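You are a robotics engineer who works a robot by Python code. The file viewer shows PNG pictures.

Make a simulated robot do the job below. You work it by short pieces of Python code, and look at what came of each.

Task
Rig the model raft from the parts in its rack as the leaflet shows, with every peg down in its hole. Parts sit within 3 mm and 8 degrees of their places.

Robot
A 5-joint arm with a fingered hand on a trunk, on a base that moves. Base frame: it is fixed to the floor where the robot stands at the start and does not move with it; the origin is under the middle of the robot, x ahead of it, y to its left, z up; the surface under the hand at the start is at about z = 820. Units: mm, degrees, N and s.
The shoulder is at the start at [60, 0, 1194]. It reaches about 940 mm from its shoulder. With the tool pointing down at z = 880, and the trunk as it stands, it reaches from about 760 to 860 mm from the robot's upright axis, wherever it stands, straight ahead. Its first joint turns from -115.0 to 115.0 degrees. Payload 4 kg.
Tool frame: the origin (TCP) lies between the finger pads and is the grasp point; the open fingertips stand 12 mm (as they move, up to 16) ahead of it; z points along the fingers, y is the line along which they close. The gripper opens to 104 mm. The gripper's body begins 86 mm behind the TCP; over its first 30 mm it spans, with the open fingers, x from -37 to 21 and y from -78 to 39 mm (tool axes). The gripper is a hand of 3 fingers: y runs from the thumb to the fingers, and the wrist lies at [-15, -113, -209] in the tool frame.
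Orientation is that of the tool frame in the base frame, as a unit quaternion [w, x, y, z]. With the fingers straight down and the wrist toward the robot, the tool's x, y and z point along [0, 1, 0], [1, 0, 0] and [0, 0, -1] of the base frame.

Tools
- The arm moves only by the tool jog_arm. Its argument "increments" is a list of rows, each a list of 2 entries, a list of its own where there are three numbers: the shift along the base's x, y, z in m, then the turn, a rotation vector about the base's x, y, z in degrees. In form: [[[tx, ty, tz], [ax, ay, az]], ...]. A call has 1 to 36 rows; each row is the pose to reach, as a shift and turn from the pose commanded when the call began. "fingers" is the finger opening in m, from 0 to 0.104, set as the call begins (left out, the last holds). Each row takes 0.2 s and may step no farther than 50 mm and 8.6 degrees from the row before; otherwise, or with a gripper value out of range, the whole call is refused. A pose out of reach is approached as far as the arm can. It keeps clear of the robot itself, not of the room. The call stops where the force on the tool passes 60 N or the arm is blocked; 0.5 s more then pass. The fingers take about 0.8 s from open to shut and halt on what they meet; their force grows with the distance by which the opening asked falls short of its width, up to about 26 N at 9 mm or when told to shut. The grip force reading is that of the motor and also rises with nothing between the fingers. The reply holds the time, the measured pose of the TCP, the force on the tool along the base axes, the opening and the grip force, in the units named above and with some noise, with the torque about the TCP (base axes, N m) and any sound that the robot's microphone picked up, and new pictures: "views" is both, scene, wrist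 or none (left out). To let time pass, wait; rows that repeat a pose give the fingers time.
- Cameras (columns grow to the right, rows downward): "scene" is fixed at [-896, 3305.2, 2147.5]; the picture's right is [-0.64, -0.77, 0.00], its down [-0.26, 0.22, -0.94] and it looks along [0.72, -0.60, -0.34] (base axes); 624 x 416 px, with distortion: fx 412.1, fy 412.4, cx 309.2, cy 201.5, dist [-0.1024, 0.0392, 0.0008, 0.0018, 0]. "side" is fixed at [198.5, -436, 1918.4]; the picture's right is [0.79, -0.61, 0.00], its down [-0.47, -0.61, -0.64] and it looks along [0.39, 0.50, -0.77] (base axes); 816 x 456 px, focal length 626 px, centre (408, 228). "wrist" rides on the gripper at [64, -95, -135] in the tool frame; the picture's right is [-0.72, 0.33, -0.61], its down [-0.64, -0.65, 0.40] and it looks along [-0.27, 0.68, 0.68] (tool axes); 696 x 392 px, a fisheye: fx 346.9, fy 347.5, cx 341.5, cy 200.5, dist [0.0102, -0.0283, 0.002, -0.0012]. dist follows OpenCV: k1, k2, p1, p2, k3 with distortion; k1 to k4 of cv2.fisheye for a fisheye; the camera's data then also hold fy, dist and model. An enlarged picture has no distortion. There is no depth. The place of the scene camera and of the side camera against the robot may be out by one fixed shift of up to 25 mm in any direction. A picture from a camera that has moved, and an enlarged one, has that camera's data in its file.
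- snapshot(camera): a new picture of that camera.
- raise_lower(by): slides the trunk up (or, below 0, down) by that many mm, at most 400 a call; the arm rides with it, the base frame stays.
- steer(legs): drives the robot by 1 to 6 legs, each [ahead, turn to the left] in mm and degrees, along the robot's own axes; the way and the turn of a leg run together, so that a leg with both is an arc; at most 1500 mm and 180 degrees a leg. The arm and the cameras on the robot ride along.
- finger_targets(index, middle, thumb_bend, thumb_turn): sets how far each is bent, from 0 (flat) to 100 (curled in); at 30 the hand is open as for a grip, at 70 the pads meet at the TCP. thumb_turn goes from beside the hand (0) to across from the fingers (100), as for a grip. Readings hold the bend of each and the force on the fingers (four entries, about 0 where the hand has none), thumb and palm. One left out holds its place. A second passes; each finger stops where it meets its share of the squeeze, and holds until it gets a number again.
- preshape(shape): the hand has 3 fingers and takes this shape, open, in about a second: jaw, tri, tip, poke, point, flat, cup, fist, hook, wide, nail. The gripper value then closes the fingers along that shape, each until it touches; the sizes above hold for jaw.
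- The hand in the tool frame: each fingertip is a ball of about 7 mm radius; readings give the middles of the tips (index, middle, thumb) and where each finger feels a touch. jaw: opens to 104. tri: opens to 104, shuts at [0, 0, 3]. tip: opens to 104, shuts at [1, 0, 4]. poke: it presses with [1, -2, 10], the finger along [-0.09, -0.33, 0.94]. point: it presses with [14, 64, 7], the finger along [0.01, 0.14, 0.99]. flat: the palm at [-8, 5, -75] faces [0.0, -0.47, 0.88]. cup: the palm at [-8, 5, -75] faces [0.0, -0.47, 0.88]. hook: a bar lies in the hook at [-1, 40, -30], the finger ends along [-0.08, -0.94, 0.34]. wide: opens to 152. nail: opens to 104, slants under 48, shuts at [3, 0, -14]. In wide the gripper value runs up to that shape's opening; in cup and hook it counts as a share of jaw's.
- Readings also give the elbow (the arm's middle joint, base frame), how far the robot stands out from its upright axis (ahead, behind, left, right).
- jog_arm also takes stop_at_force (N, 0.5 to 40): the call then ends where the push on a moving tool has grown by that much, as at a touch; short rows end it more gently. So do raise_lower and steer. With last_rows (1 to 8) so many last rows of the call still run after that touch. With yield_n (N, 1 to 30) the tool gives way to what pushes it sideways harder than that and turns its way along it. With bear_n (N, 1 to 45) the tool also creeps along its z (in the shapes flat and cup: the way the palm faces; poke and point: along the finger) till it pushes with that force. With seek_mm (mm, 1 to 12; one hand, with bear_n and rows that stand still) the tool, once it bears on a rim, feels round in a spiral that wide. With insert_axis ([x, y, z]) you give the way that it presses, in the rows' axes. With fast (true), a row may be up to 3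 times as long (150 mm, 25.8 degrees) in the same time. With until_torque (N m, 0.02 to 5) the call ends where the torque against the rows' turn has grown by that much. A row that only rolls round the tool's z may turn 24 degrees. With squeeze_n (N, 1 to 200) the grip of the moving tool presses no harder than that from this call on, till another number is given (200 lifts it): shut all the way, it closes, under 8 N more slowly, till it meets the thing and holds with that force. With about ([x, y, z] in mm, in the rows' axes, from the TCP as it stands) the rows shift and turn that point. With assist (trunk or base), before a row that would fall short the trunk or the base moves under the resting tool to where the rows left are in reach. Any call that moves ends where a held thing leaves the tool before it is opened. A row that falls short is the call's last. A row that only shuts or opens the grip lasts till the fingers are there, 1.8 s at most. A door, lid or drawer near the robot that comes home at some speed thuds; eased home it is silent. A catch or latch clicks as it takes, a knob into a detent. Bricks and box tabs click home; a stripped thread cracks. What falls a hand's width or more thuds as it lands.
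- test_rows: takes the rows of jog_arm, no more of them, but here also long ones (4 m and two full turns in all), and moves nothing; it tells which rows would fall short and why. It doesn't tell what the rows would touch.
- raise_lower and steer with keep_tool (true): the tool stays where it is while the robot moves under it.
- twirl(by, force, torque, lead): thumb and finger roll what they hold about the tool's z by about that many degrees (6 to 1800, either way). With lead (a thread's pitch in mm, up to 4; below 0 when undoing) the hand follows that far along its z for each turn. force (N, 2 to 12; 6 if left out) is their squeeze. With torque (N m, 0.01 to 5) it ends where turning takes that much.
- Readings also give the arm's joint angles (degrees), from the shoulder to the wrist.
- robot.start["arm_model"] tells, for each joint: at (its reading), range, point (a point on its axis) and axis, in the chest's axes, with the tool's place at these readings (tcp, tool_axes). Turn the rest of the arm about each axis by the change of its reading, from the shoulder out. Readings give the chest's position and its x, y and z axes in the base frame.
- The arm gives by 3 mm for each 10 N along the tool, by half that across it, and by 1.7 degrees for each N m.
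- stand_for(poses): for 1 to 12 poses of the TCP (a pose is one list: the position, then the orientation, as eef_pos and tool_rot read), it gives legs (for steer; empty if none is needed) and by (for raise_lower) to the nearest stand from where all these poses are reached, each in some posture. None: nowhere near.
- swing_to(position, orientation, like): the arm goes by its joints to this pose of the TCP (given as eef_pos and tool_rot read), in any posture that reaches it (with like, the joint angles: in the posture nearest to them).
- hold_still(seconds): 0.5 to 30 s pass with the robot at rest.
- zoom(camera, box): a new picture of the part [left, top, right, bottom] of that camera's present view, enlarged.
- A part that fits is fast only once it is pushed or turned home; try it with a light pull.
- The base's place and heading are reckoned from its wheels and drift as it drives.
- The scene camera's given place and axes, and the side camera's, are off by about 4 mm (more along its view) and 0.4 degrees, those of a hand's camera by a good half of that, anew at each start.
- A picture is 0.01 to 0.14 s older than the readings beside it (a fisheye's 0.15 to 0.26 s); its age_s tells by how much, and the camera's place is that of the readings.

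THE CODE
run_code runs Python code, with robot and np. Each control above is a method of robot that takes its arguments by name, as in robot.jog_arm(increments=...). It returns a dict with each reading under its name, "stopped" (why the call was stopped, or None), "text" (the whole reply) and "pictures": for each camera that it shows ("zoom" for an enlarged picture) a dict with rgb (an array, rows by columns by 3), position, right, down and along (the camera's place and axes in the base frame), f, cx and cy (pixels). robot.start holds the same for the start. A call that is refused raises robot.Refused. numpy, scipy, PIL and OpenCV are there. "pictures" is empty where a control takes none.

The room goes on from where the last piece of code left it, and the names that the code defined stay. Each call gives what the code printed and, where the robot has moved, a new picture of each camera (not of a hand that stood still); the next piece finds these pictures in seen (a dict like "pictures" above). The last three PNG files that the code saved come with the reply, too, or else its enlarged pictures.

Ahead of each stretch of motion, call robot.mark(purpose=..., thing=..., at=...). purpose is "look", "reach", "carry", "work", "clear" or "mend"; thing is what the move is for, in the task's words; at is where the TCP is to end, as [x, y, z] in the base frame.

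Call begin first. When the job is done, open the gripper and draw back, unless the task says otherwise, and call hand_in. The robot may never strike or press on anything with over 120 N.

Request:
begin()

```text
The code runs in /workdir/runs/start0.
time: 0.0
eef_pos: [365.2, 234.2, 1202.8]
tool_rot: [-0.003, 0.464, 0.886, 0.002]
contact_force: [-0.4, 1.2, 0.9]
ft_torque: [0.01, -0.01, 0.0]
opening: 103.7
grasp_force: 0.0
shape: jaw
bend: [30.0, 30.0, 30.0, 97.0]
finger forces: [0.0, 0.0, 0.1, 0.0, 0.0, 0.1]
fingertips: [[5.9, 57.5, 2.8], [-10.6, 59.5, 3.8], [-0.4, -59.2, 2.4]]
joint angles: [-35.2, -17.4, 0.0, 132.5, 0.0, 27.9, 0.7]
elbow: [6.5, -40.9, 1531.7]
trunk travel left (down, up): [-707.0, 283.0]
robot x, y, heading: [4.1, 1.1, -0.1]
stands out: [439.0, 286.0, 326.0, 326.0]
chest position: [0.1, 0.1, 1193.4]
chest axes: [[1.0, 0.0, 0.0], [0.0, 1.0, -0.0001], [0.0, 0.0001, 1.0]]
at 0 s; pictures: scene, wrist, side
```

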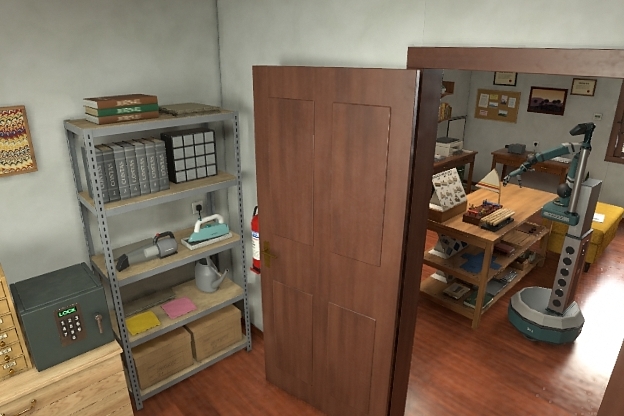

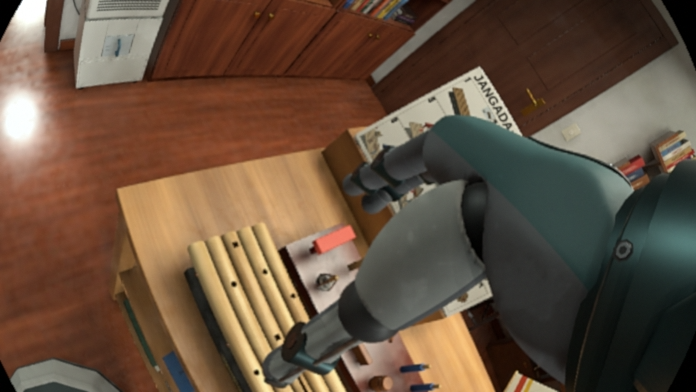

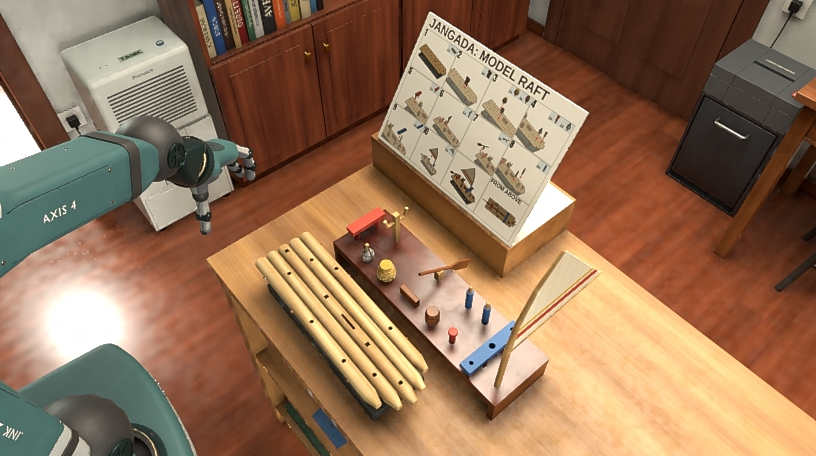

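```python
from PIL import Image
import numpy as np, cv2
print({k:(v if k!='pictures' else None) for k,v in robot.start.items() if k not in('text',)})
def save(p,name):
    Image.fromarray(p['rgb']).save(name)
def Z(cam,box,name=None):
    r=robot.zoom(camera=cam,box=box)
    p=r['pictures']['zoom']
    if name: save(p,name)
    return p
p=Z('side',[370,0,600,250],'leaf.png'); print({k:(v if k!='rgb' else v.shape) for k,v in p.items()})
p=Z('side',[240,215,440,425],'raft.png')
p=Z('side',[320,190,610,425],'rack.png')
```

```text
{'stopped': None, 'time': 0.0, 'eef_pos': [365.2, 234.2, 1202.8], 'tool_rot': [-0.003, 0.464, 0.886, 0.002], 'contact_force': [-0.4, 1.2, 0.9], 'ft_torque': [0.01, -0.01, 0.0], 'opening': 103.7, 'grasp_force': 0.0, 'shape': 'jaw', 'bend': [30.0, 30.0, 30.0, 97.0], 'finger forces': [0.0, 0.0, 0.1, 0.0, 0.0, 0.1], 'fingertips': [[5.9, 57.5, 2.8], [-10.6, 59.5, 3.8], [-0.4, -59.2, 2.4]], 'joint angles': [-35.2, -17.4, 0.0, 132.5, 0.0, 27.9, 0.7], 'elbow': [6.5, -40.9, 1531.7], 'trunk travel left (down, up)': [-707.0, 283.0], 'robot x, y, heading': [4.1, 1.1, -0.1], 'stands out': [439.0, 286.0, 326.0, 326.0], 'chest position': [0.1, 0.1, 1193.4], 'chest axes': [[1.0, 0.0, 0.0], [0.0, 1.0, -0.0001], [0.0, 0.0001, 1.0]], 'pictures': None, 'arm_model': {'at': [-35.22, -17.39, 0.0, 132.51, 0.0, 27.89, 0.69], 'range': [[-112.0, 112.0], [-18.0, 155.0], [0.0, 0.0], [2.0, 147.0], [0.0, 0.0], [-115.0, 115.0], [-172.0, 172.0]], 'point': [[60.0, -0.1, -99.9], [60.0, -0.1, 0.1], [35.1, -17.7, 97.2], [6.3, -38.1, 335.1], [103.2, 30.3, 320.8], [281.5, 156.3, 218.4], [315.9, 180.6, 162.5]], 'axis': [[0.0, 0.0001, -1.0], [-0.5768, 0.8169, 0.0001], [0.0, 0.0, 0.0], [-0.5768, 0.8169, 0.0001], [0.0, 0.0, 0.0], [-0.5768, 0.8169, 0.0001], [0.4916, 0.3471, -0.7987]], 'slides':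 [False, False, False, False, False, False, False], 'tcp': [365.4, 234.5, 9.3], 'tool_axes': [[-0.5688, 0.8224, 0.0074], [0.8225, 0.5688, -0.0001], [-0.0043, 0.006, -1.0]]}}
{'position': array([ 198.5, -436. , 1918.4]), 'right': array([ 0.7927, -0.6096,  0.    ]), 'down': array([-0.47  , -0.6112, -0.6368]), 'along': array([ 0.3882,  0.5048, -0.7711]), 'f': 1142.6, 'cx': 267.6, 'cy': 415.9, 'age_s': 0.044, 'rgb': (456, 816, 3)}
at 0 s; pictures: leaf.png, raft.png, rack.png
```

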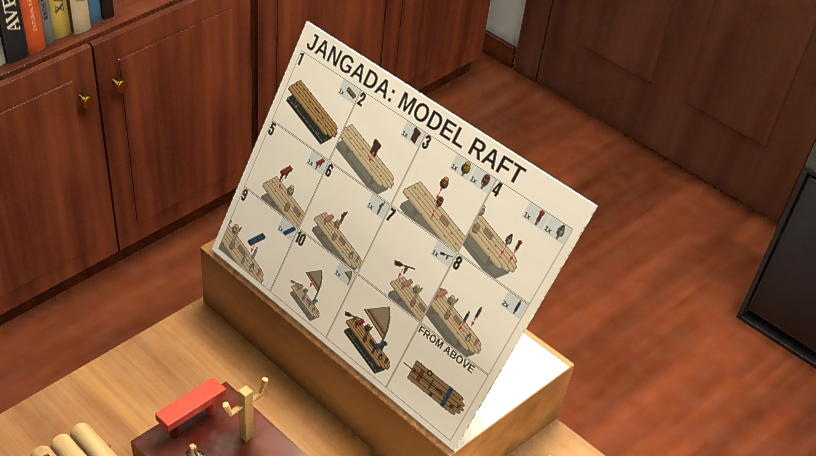

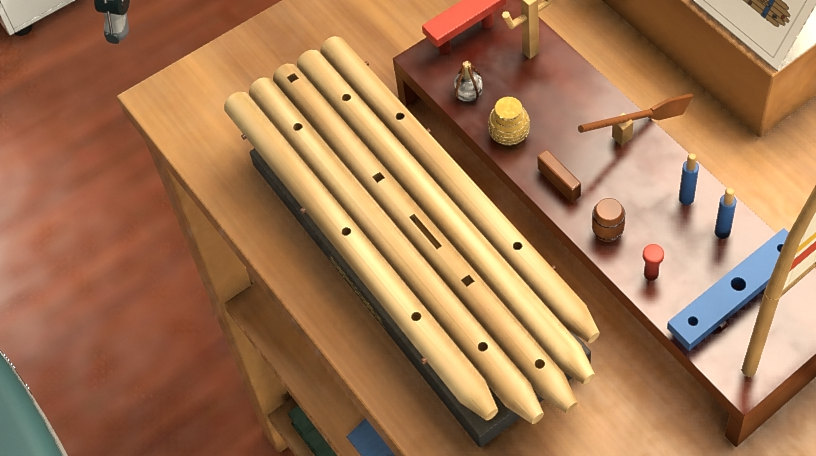

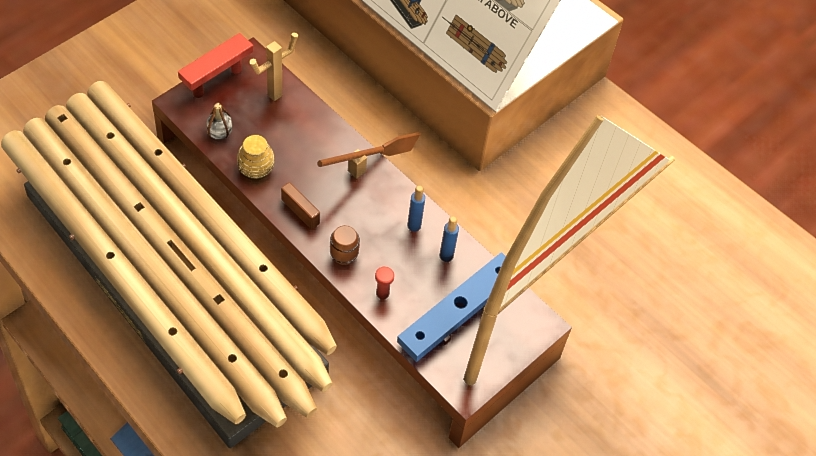

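```python
SP=np.array([198.5,-436,1918.4])
def mosaic(cam,box,S=6,W=136,H=76,rep=1):
    x0,y0,x1,y1=box
    out=np.zeros(((y1-y0)*S,(x1-x0)*S,3),np.float32); wt=np.zeros(out.shape[:2],np.float32)
    for yy in range(y0,y1,H-10):
        for xx in range(x0,x1,W-10):
            xx_=min(xx,816-W); yy_=min(yy,456-H)
            for k in range(rep):
                p=Z(cam,[xx_,yy_,xx_+W,yy_+H])
                s=p['f']/626.0
                # out pixel (u,v) -> normalised
                # orig px = x0+u/S
                M=np.array([[s/S,0,(x0-408)*s+p['cx']],[0,s/S,(y0-228)*s+p['cy']]])
                im=cv2.warpAffine(p['rgb'].astype(np.float32),M,(out.shape[1],out.shape[0]),flags=cv2.INTER_LINEAR|cv2.WARP_INVERSE_MAP)
                m=cv2.warpAffine(np.ones(p['rgb'].shape[:2],np.float32),M,(out.shape[1],out.shape[0]),flags=cv2.INTER_LINEAR|cv2.WARP_INVERSE_MAP)
                m=(m>0.999).astype(np.float32)
                out+=im*m[...,None]; wt+=m
    return (out/np.maximum(wt,1e-6)[...,None]).clip(0,255).astype(np.uint8)
p=Z('side',[370,0,506,76]);print({k:(v if k!='rgb' else v.shape) for k,v in p.items()})
L=mosaic('side',[370,0,600,256],rep=2)
Image.fromarray(L).save('L.png')
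print(L.shape)
```

```text
{'position': array([ 198.5, -436. , 1918.4]), 'right': array([ 0.7927, -0.6096,  0.    ]), 'down': array([-0.47  , -0.6112, -0.6368]), 'along': array([ 0.3882,  0.5048, -0.7711]), 'f': 3758.5, 'cx': 228.0, 'cy': 1368.0, 'age_s': 0.044, 'rgb': (456, 816, 3)}
(1536, 1380, 3)
at 0 s; pictures: L.png
```

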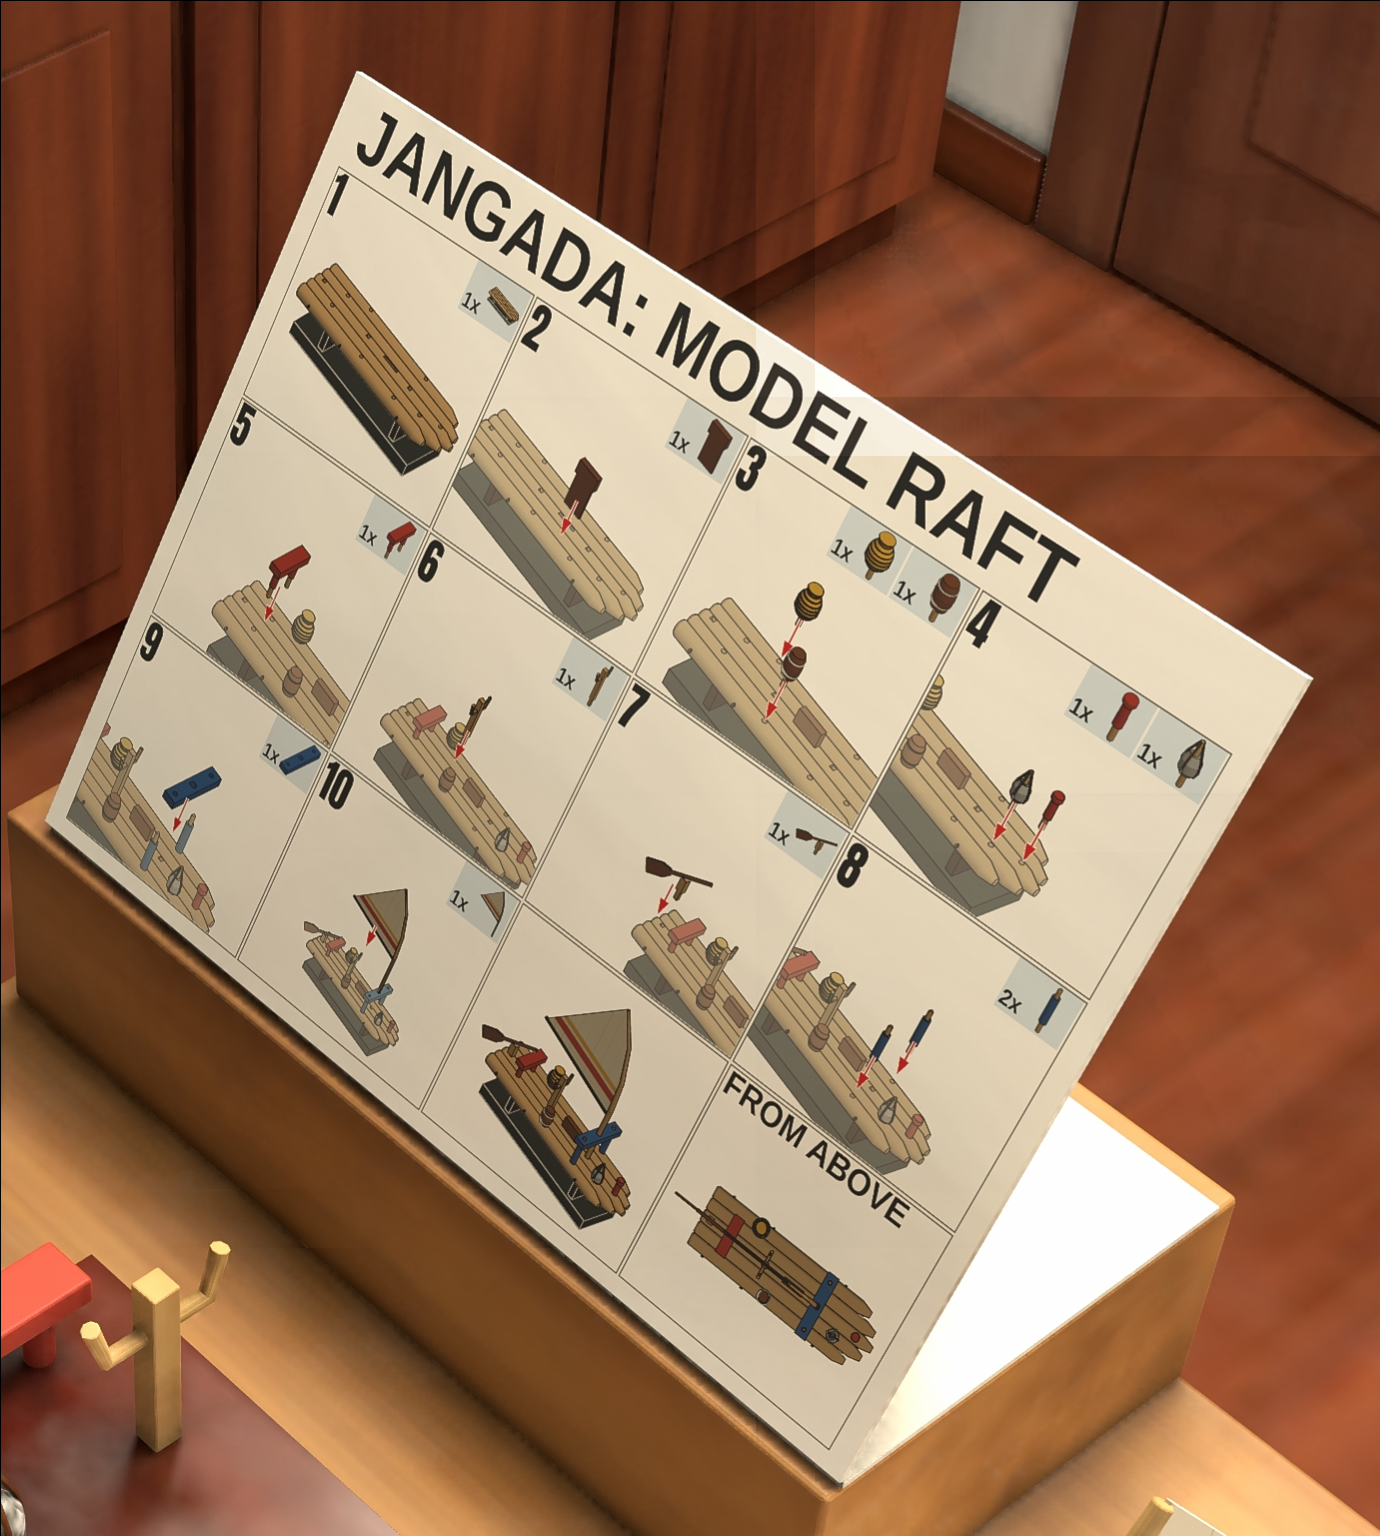

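```python
src=np.float32([[357,72],[1311,680],[842,1484],[47,822]])
Wd,Hd=2400,1900
H=cv2.getPerspectiveTransform(src,np.float32([[0,0],[Wd,0],[Wd,Hd],[0,Hd]]))
R=cv2.warpPerspective(L,H,(Wd,Hd),flags=cv2.INTER_CUBIC)
Image.fromarray(R[200:1400,:1250]).save('R1.png')
Image.fromarray(R[200:1400,1150:]).save('R2.png')
Image.fromarray(R[1300:,:]).save('R3.png')
```

```text
at 0 s; pictures: R1.png, R2.png
```

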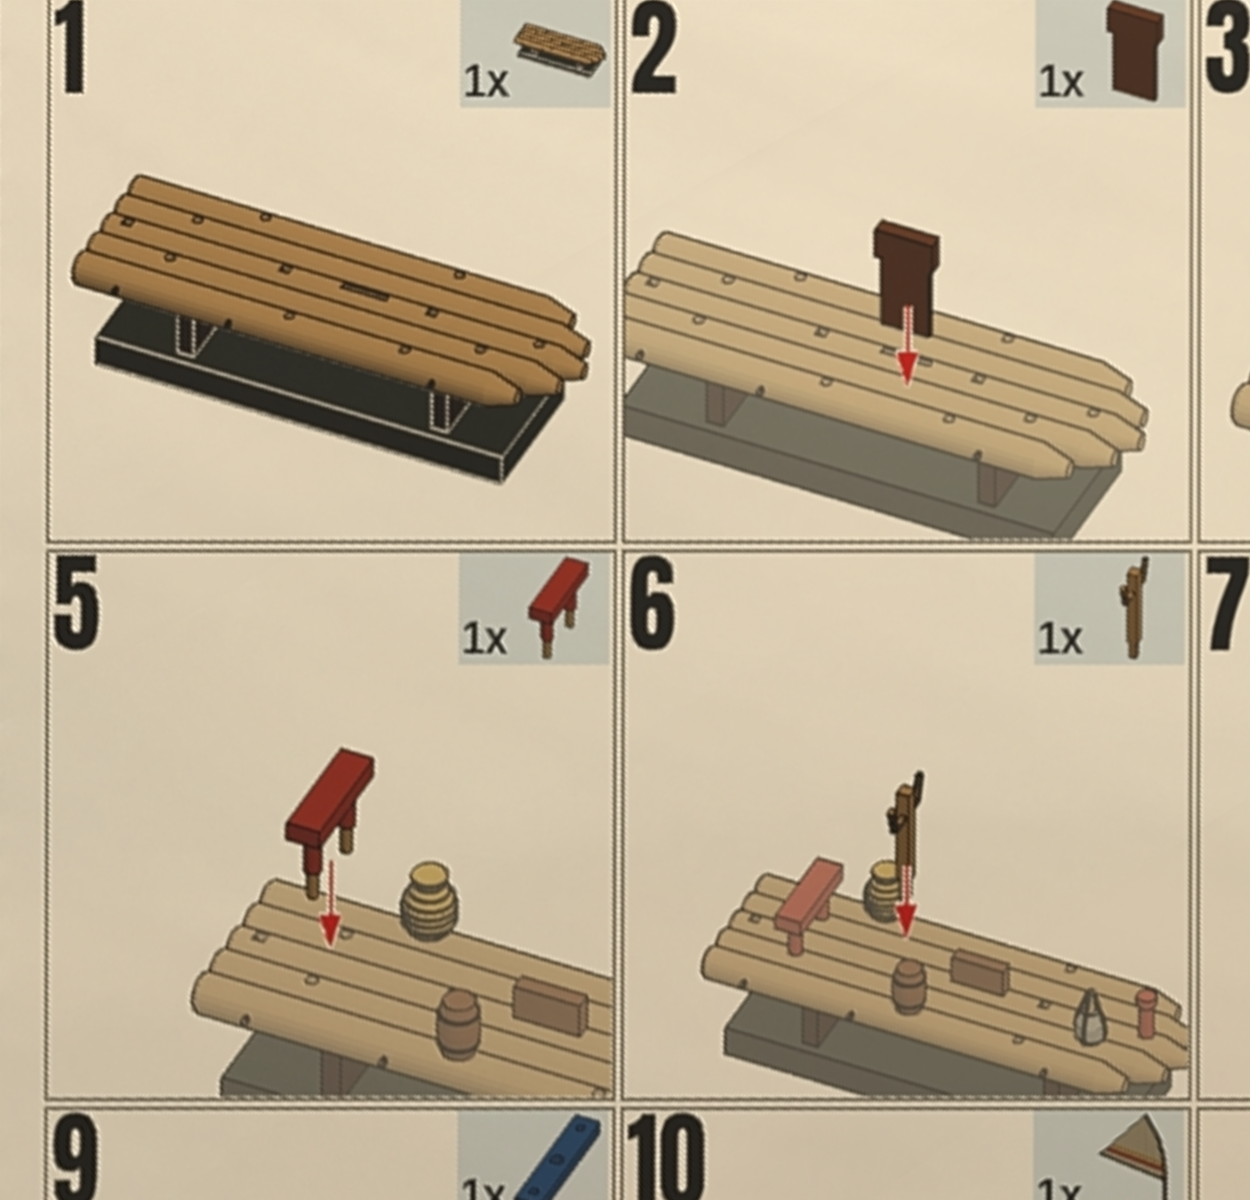

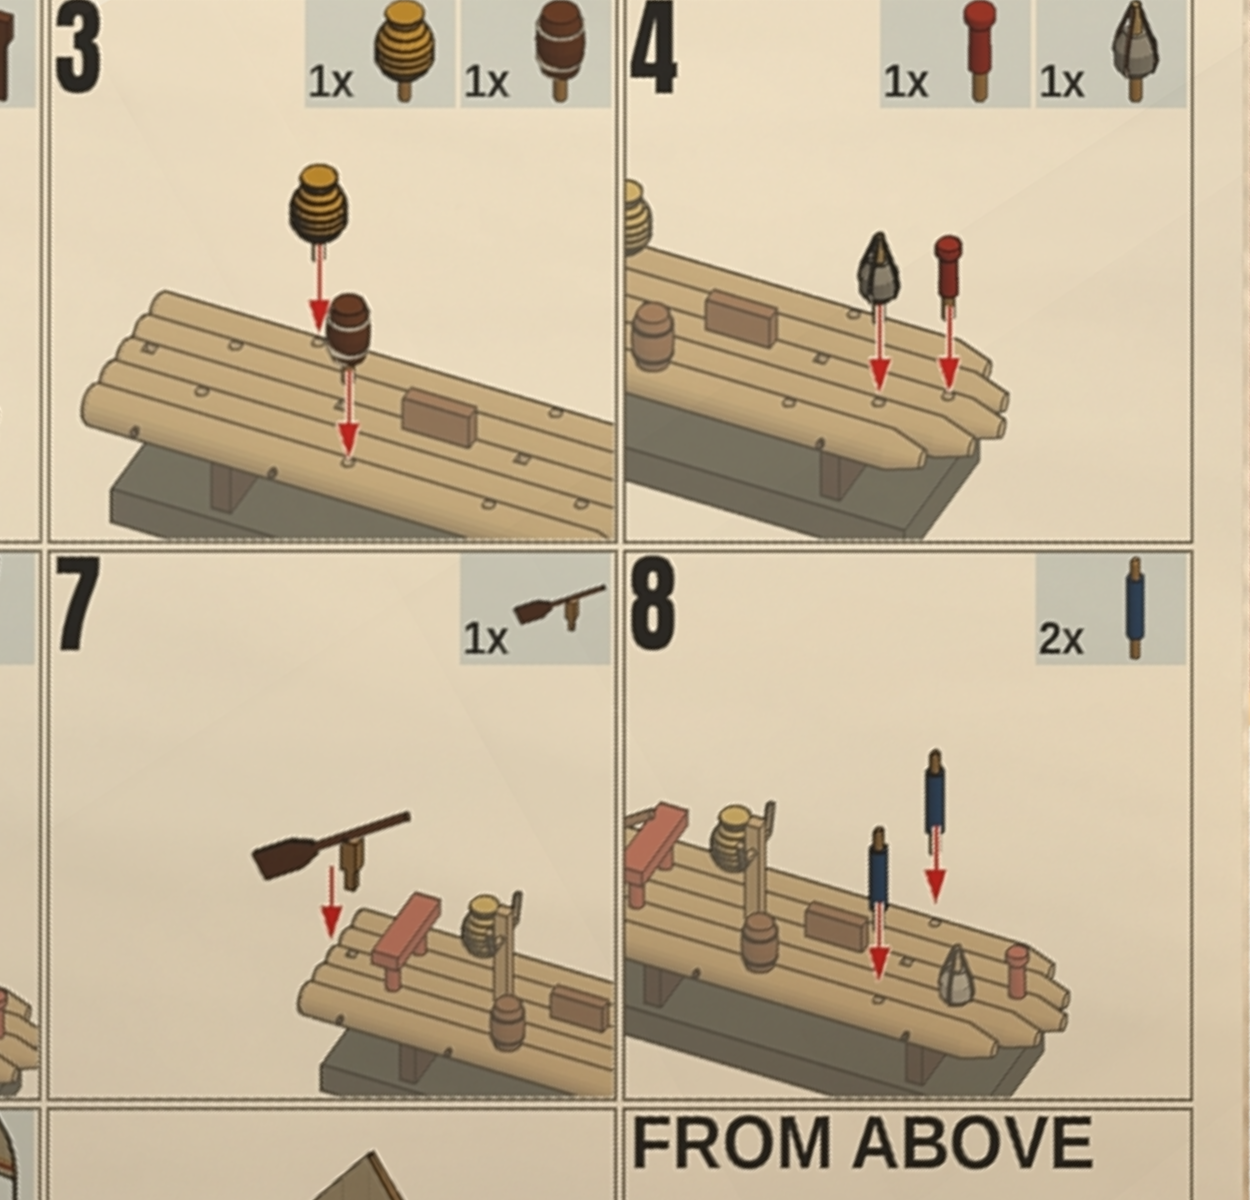

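```python
A=mosaic('side',[240,215,440,430],rep=2); Image.fromarray(A).save('A.png')
B=mosaic('side',[320,190,610,425],rep=2); Image.fromarray(B).save('B.png')
```

```text
at 0 s; pictures: A.png, B.png
```

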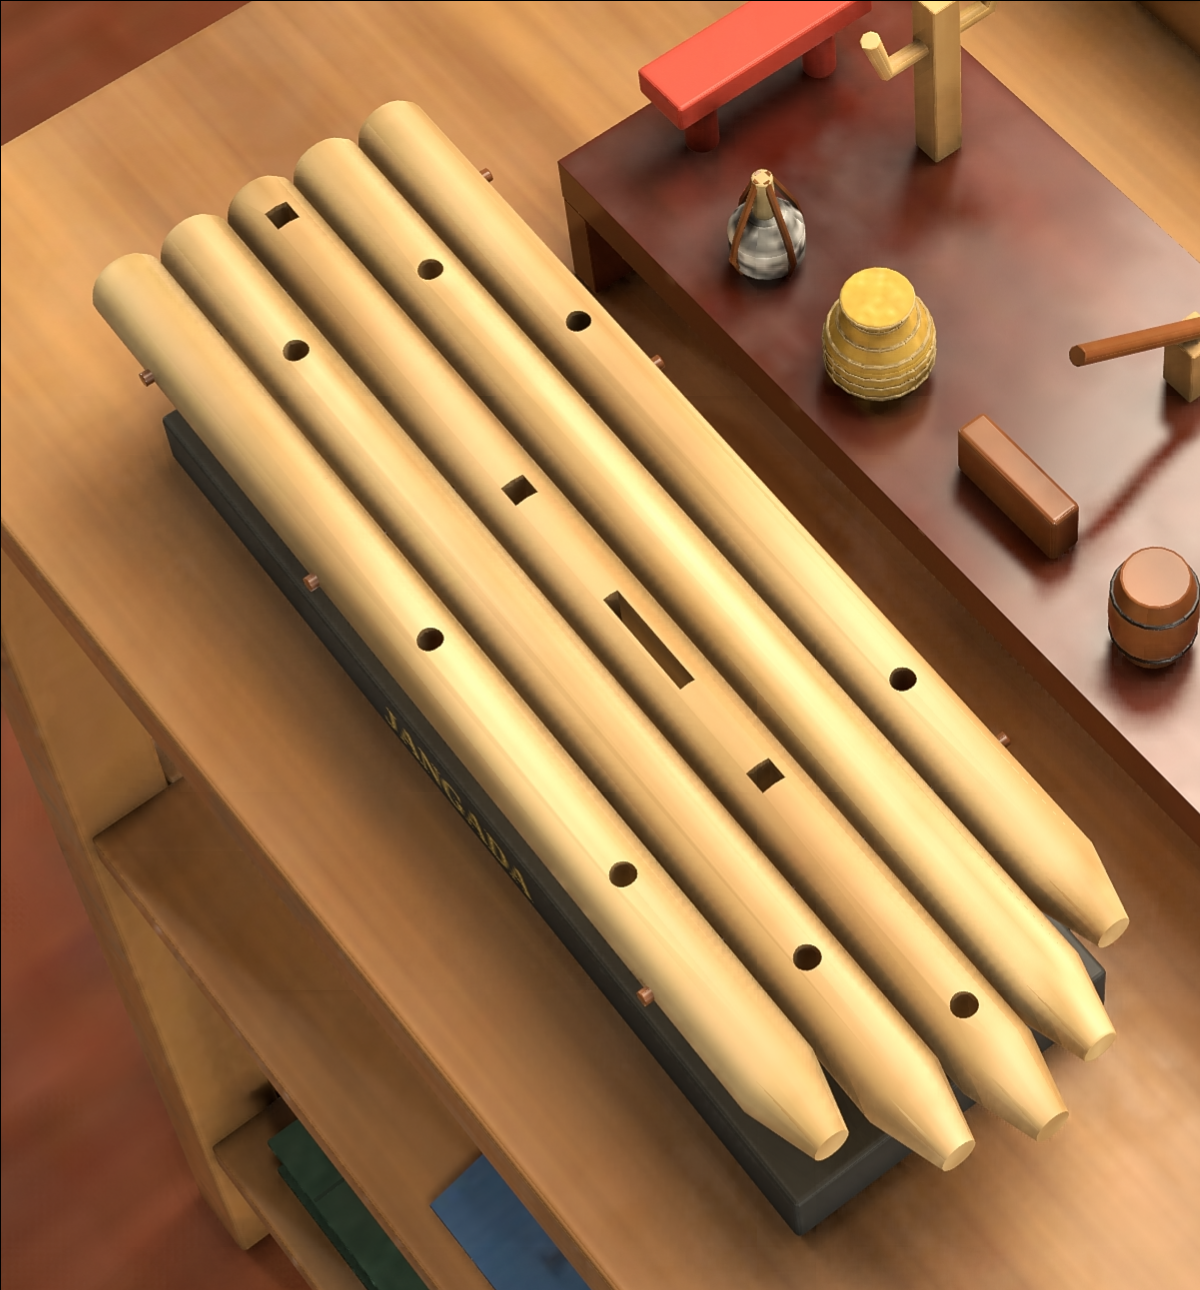

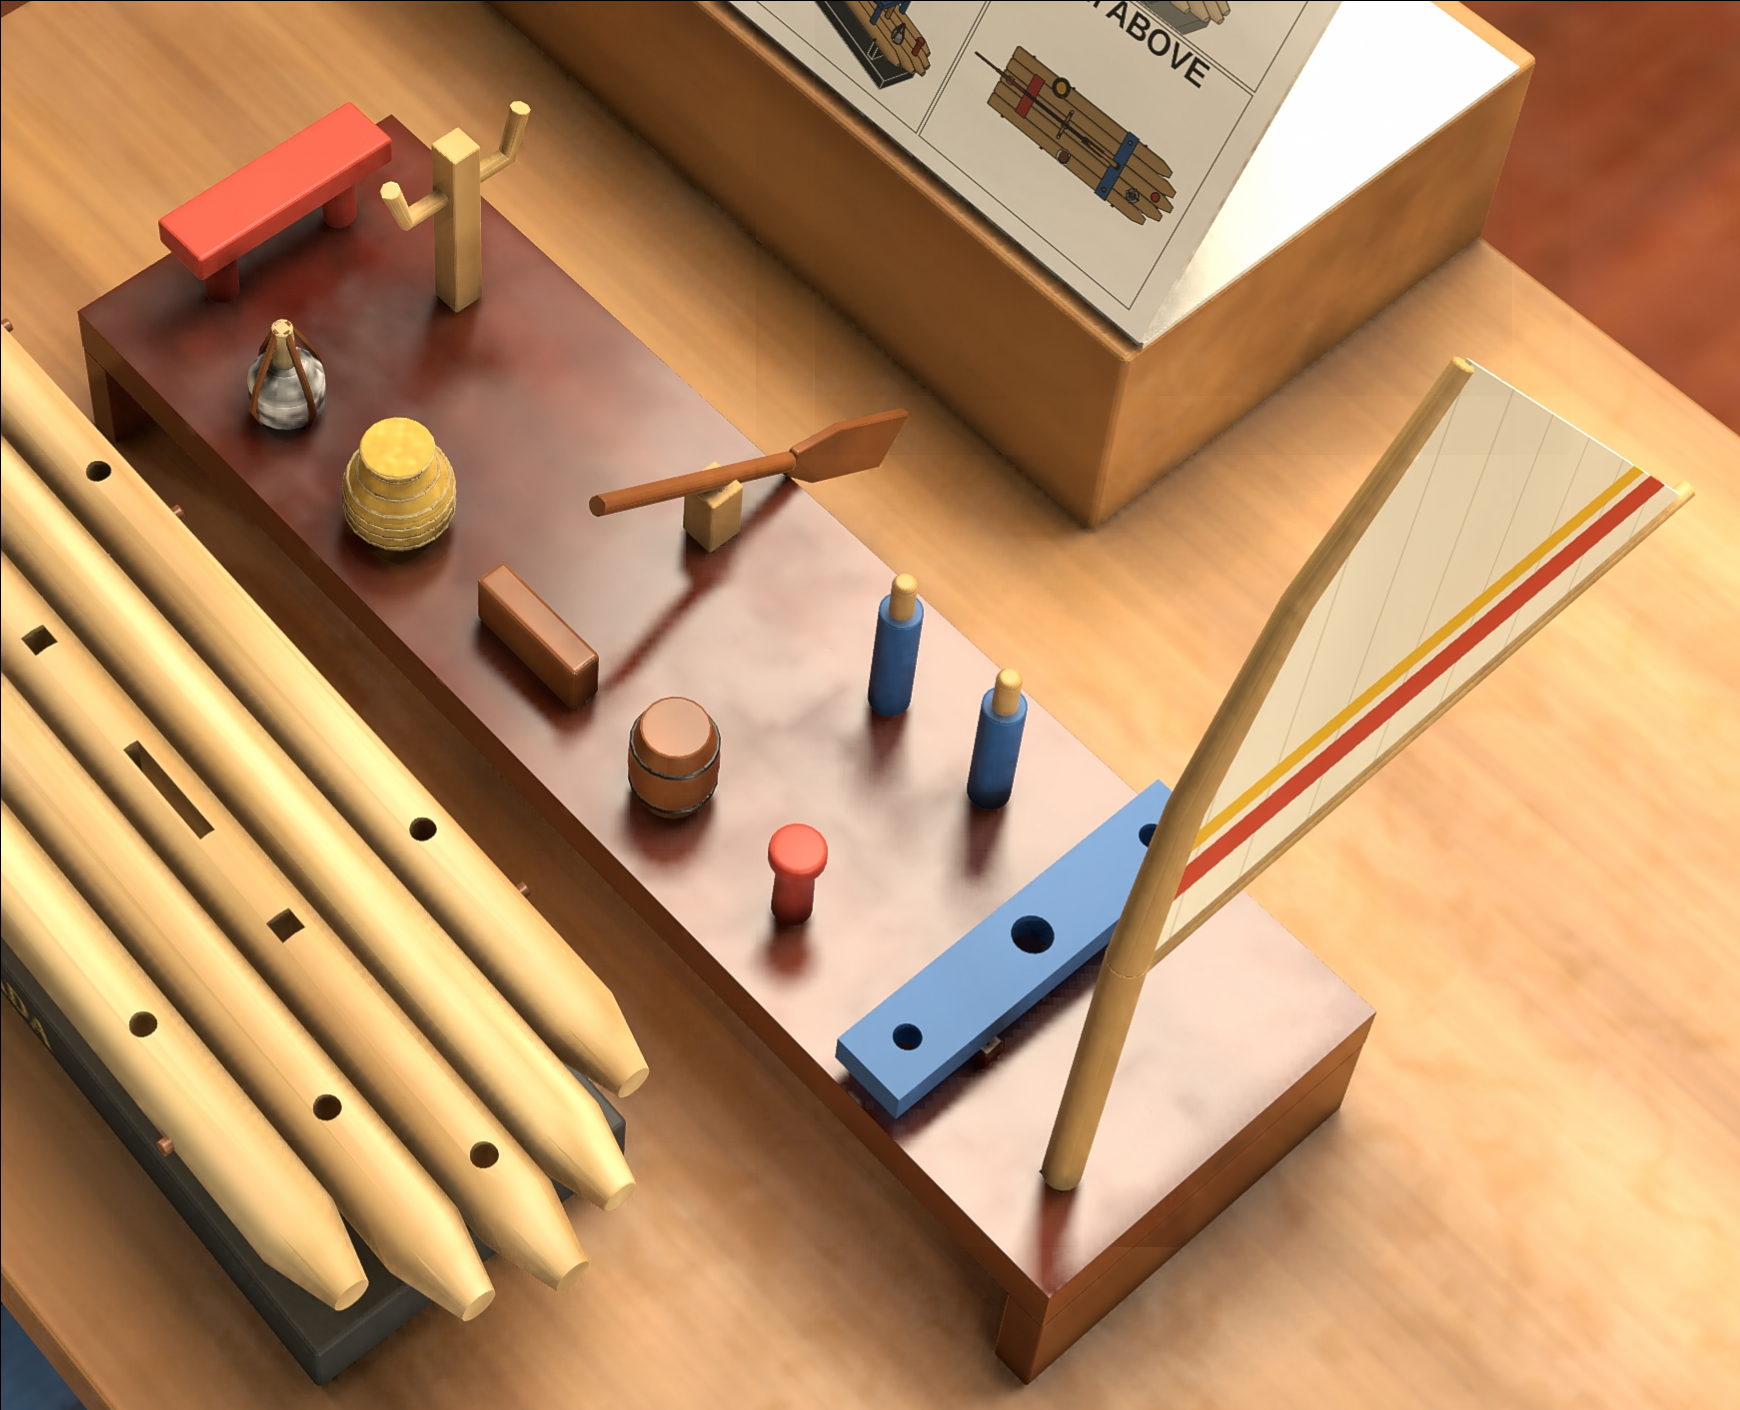

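```python
Image.fromarray(R[1290:,:1250]).save('R3.png')
Image.fromarray(cv2.resize(R[1290:,1150:],None,fx=1.4,fy=1.4,interpolation=cv2.INTER_CUBIC)).save('R4.png')
p=Z('scene',[425,150,535,235],'sc.png');print({k:(v if k!='rgb' else v.shape) for k,v in p.items()})
```

```text
{'position': array([-896. , 3305.2, 2147.5]), 'right': array([-0.6376, -0.7704,  0.    ]), 'down': array([-0.2609,  0.216 , -0.9409]), 'along': array([ 0.7248, -0.5999, -0.3387]), 'f': 1951.1, 'cx': -513.3, 'cy': 251.2, 'age_s': 0.022, 'rgb': (414, 624, 3)}
at 0 s; pictures: R3.png, R4.png, sc.png
```

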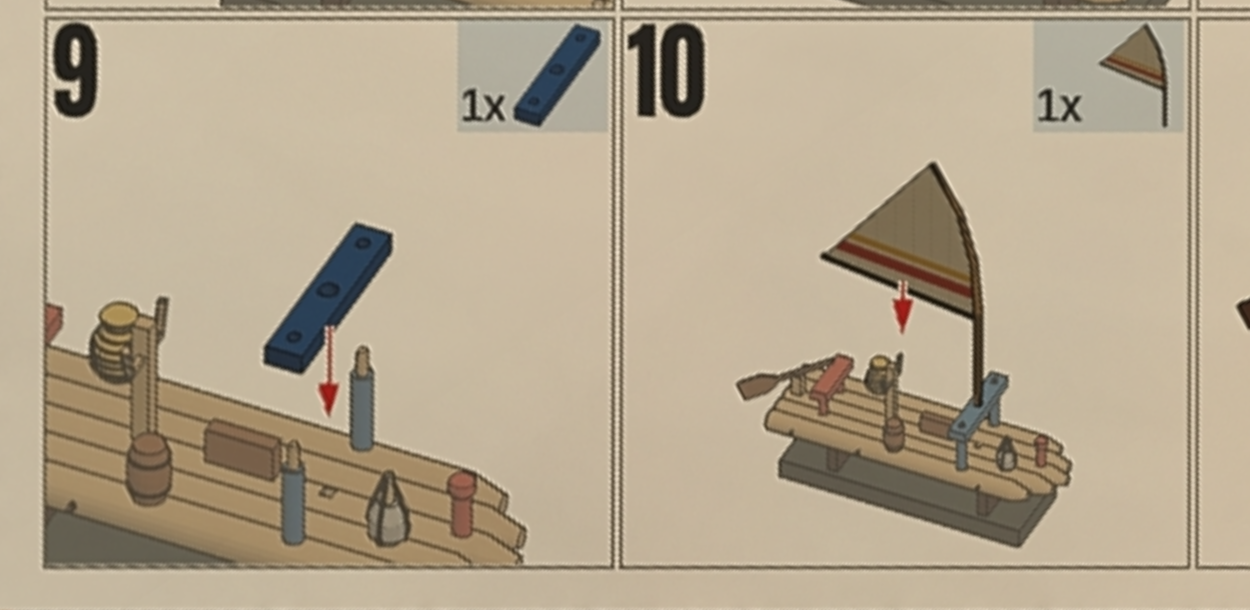

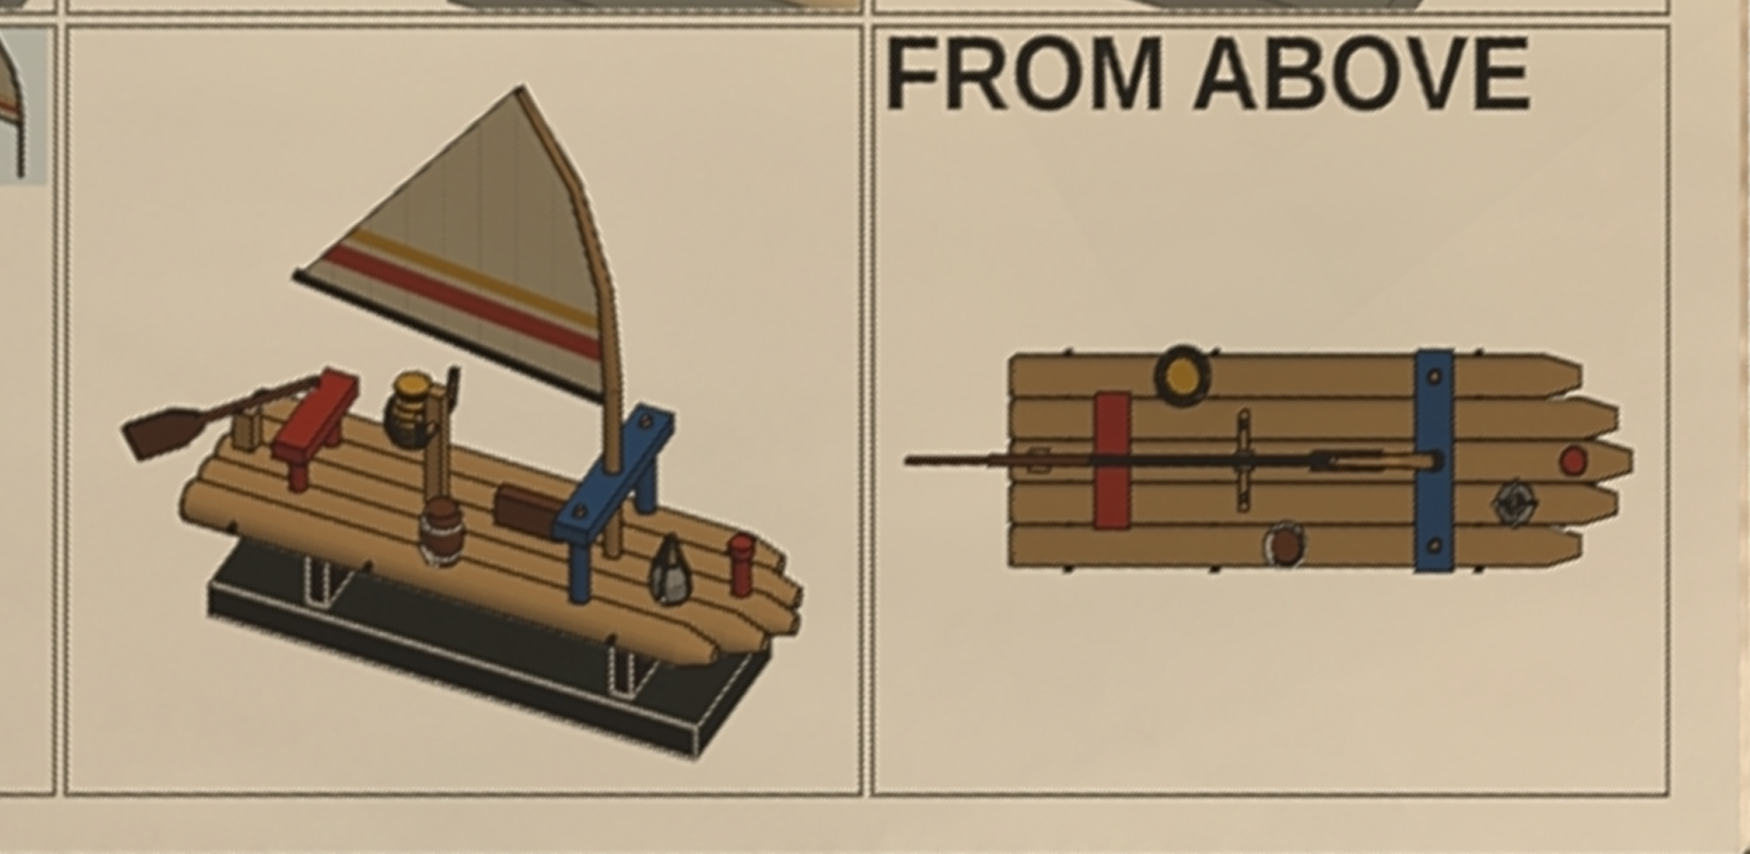

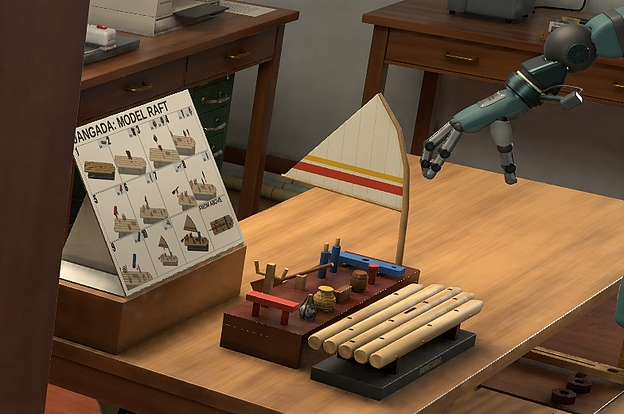

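```python
from scipy.spatial.transform import Rotation as Rot
from scipy.optimize import least_squares
np.set_printoptions(precision=2,suppress=True,linewidth=160)
def info(p): return {k:(v if k!='rgb' else v.shape) for k,v in p.items()}
print(info(robot.start['pictures']['wrist']))
w1=Z('wrist',[170,210,330,300],'w1.png');print(info(w1))
w2=Z('wrist',[270,210,430,300],'w2.png');print(info(w2))
w3=Z('wrist',[200,290,450,392],'w3.png');print(info(w3))
Rs=np.array([[0.7927,-0.6096,0],[-0.47,-0.6112,-0.6368],[0.3882,0.5048,-0.7711]])
def sray(u,v): 
    d=Rs.T@np.array([(u-408)/626.4,(v-228)/626.4,1]); return d/np.linalg.norm(d)
def sz(u,v,z): 
    d=sray(u,v); return SP+d*(z-SP[2])/d[2]
for uv in [(207,260),(370,166),(350,455),(575,208),(815,400)]: print(uv,sz(*uv,820))
```

```text
{'position': array([ 251.4,  231.1, 1338.8]), 'right': array([ 0.68, -0.41,  0.61]), 'down': array([-0.17, -0.9 , -0.41]), 'along': array([ 0.71,  0.17, -0.68]), 'f': 346.9, 'cx': 341.5, 'cy': 200.5, 'fy': 347.5, 'dist': array([ 0.01, -0.03,  0.  , -0.  ]), 'model': 'fisheye', 'age_s': 0.244, 'rgb': (392, 696, 3)}
{'position': array([ 251.4,  231.1, 1338.8]), 'right': array([ 0.68, -0.41,  0.61]), 'down': array([-0.17, -0.9 , -0.41]), 'along': array([ 0.71,  0.17, -0.68]), 'f': 1331.5, 'cx': 739.9, 'cy': 115.3, 'age_s': 0.244, 'rgb': (696, 696, 3)}
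{'position': array([ 251.4,  231.1, 1338.8]), 'right': array([ 0.68, -0.41,  0.61]), 'down': array([-0.17, -0.9 , -0.41]), 'along': array([ 0.71,  0.17, -0.68]), 'f': 1441.1, 'cx': 309.6, 'cy': 111.2, 'age_s': 0.244, 'rgb': (696, 696, 3)}
{'position': array([ 251.4,  231.1, 1338.8]), 'right': array([ 0.68, -0.41,  0.61]), 'down': array([-0.17, -0.9 , -0.41]), 'along': array([ 0.71,  0.17, -0.68]), 'f': 818.6, 'cx': 398.9, 'cy': -29.6, 'age_s': 0.244, 'rgb': (696, 696, 3)}
(207, 260) [348.61 478.64 820.  ]
(370, 166) [798.26 498.29 820.  ]
(350, 455) [356.9  -63.51 820.  ]
(575, 208) [1097.6    93.32  820.  ]
(815, 400) [1097.46 -504.64  820.  ]
at 0 s; pictures: w1.png, w2.png, w3.png
```

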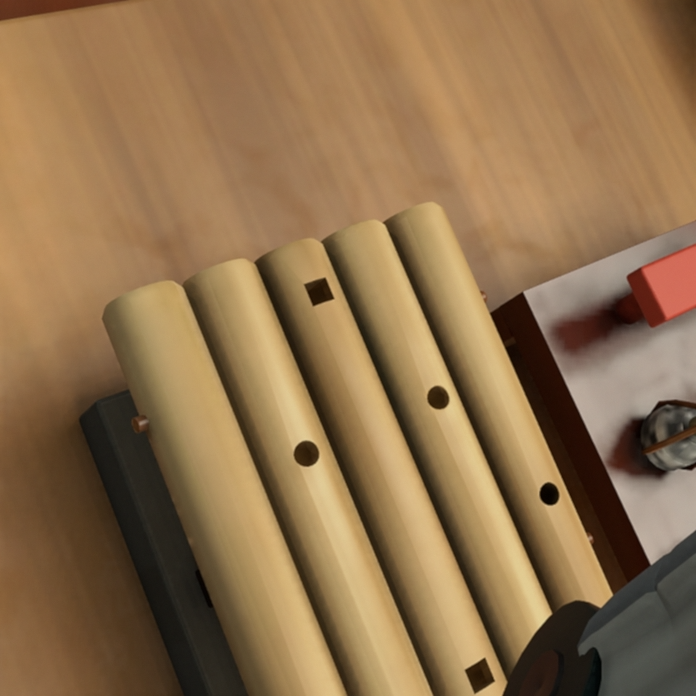

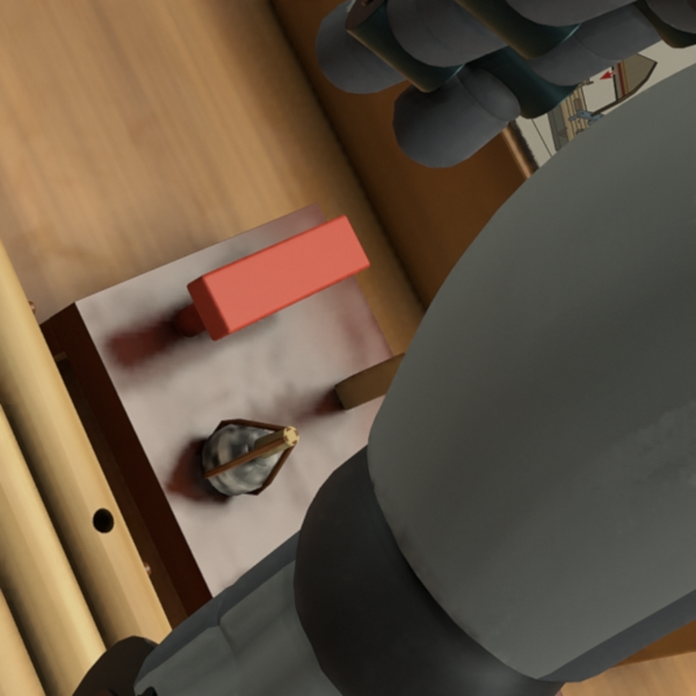

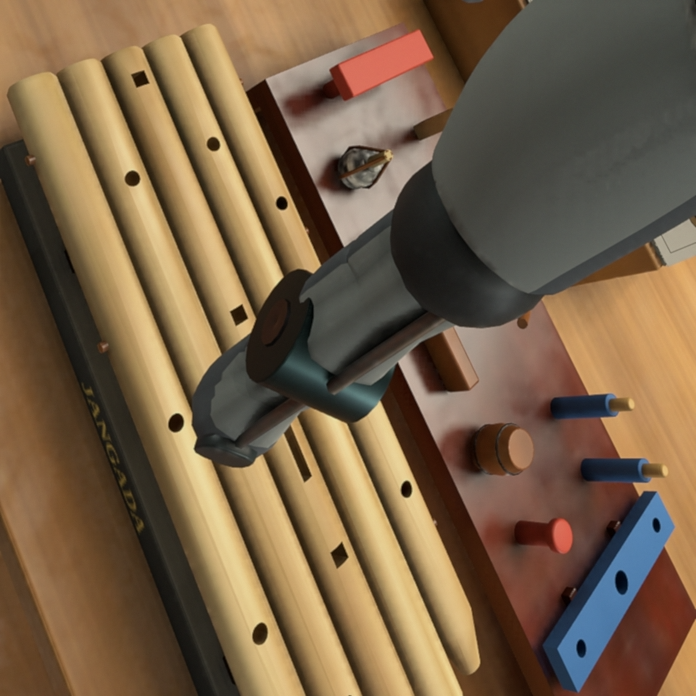

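```python
def ray(p,u,v):
    d=p['right']*(u-p['cx'])/p['f']+p['down']*(v-p['cy'])/p['f']+p['along']; return np.array(p['position'],float),d/np.linalg.norm(d)
def proj(p,X):
    d=np.asarray(X,float)-p['position']; z=d@p['along']
    return np.stack([p['cx']+p['f']*(d@p['right'])/z,p['cy']+p['f']*(d@p['down'])/z],-1)
def tri(rs):
    A_=np.zeros((3,3));b=np.zeros(3)
    for o,d in rs:
        M=np.eye(3)-np.outer(d,d);A_+=M;b+=M@o
    X=np.linalg.solve(A_,b)
    return X,[np.linalg.norm(np.cross(X-o,d)) for o,d in rs]
def mcam(x0,y0,S=6): return dict(position=SP.copy(),right=Rs[0],down=Rs[1],along=Rs[2],f=626.0*S,cx=(408-x0)*S,cy=(228-y0)*S)
cA=mcam(240,215);cB=mcam(320,190)
HA=dict(oar=(282,214.5),benchF=(430,269),benchN=(295.5,350),basket=(578.5,320.5),fork=(519.5,489.5),keg=(429.5,639),slot=(649,640),mast=(765.5,775),postF=(902.5,679),postN=(623,874),anchor=(807,957),boll=(964,1004))
W3=dict(oar=(140,78),benchF=(213,144),benchN=(132.5,178),basket=(281.5,203),fork=(239,314),keg=(176,423),mast=(339,554),postF=(406,489),postN=(260,633))
for k in W3:
    X,e=tri([ray(cA,*HA[k]),ray(w3,*W3[k])]);print(k,X,np.round(e,1))
for k,b,w in [('bolltop',(798,847),(560,535)),('kegtop',(675,727),(518,449)),('anchtop',(282,328),(387,155)),('thN',(907,1036),(581,648)),('thM',(1032,934),(621,581))]:
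    X,e=tri([ray(cB,*b),ray(w3,*w)]);print(k,X,np.round(e,1))
f1=Z('side',[160,135,296,240],'f1.png');print(info(f1))
f2=Z('scene',[480,150,584,219],'f2.png');print(info(f2))
def qR(q): return Rot.from_quat([q[1],q[2],q[3],q[0]]).as_matrix()
R0=qR(robot.start['tool_rot']);P0=np.array(robot.start['eef_pos'])
tips=P0+np.array(robot.start['fingertips'])@R0.T
print(tips,proj(f1,tips),proj(f2,tips))
```

```text
oar [468.9  316.34 919.62] [3.8 3.8]
benchF [496.58 267.97 918.  ] [3.8 3.8]
benchN [444.23 265.82 920.33] [3.3 3.3]
basket [524.64 221.59 916.32] [3.7 3.7]
fork [473.86 178.41 916.74] [3. 3.]
keg [422.23 148.83 918.33] [2.5 2.5]
mast [478.29  49.48 914.07] [2.3 2.3]
postF [530.3   50.66 913.81] [2.8 2.8]
postN [426.11  47.98 915.36] [1.9 1.9]
bolltop [613.53 -27.98 922.  ] [3.2 3.2]
kegtop [609.83  26.8  923.08] [3.7 3.7]
anchtop [599.27 221.13 933.27] [4.3 4.3]
thN [604.62 -90.08 907.68] [2.4 2.4]
thM [657.37 -87.34 906.79] [2.4 2.4]
{'position': array([ 198.5, -436. , 1918.4]), 'right': array([ 0.79, -0.61,  0.  ]), 'down': array([-0.47, -0.61, -0.64]), 'along': array([ 0.39,  0.5 , -0.77]), 'f': 2720.5, 'cx': 1189.7, 'cy': 403.9, 'age_s': 0.044, 'rgb': (456, 816, 3)}
{'position': array([-896. , 3305.2, 2147.5]), 'right': array([-0.64, -0.77,  0.  ]), 'down': array([-0.26,  0.22, -0.94]), 'along': array([ 0.72, -0.6 , -0.34]), 'f': 2291.3, 'cx': -963.8, 'cy': 306.2, 'age_s': 0.022, 'rgb': (414, 624, 3)}
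[[ 409.09  271.82 1200.09]
 [ 420.13  259.4  1198.97]
 [ 316.76  200.17 1200.35]] [[464.89 200.68]
 [508.83 208.99]
 [320.82 441.85]] [[153.28 228.78]
 [149.45 225.84]
 [247.39 234.43]]
at 0 s; pictures: f1.png, f2.png
```

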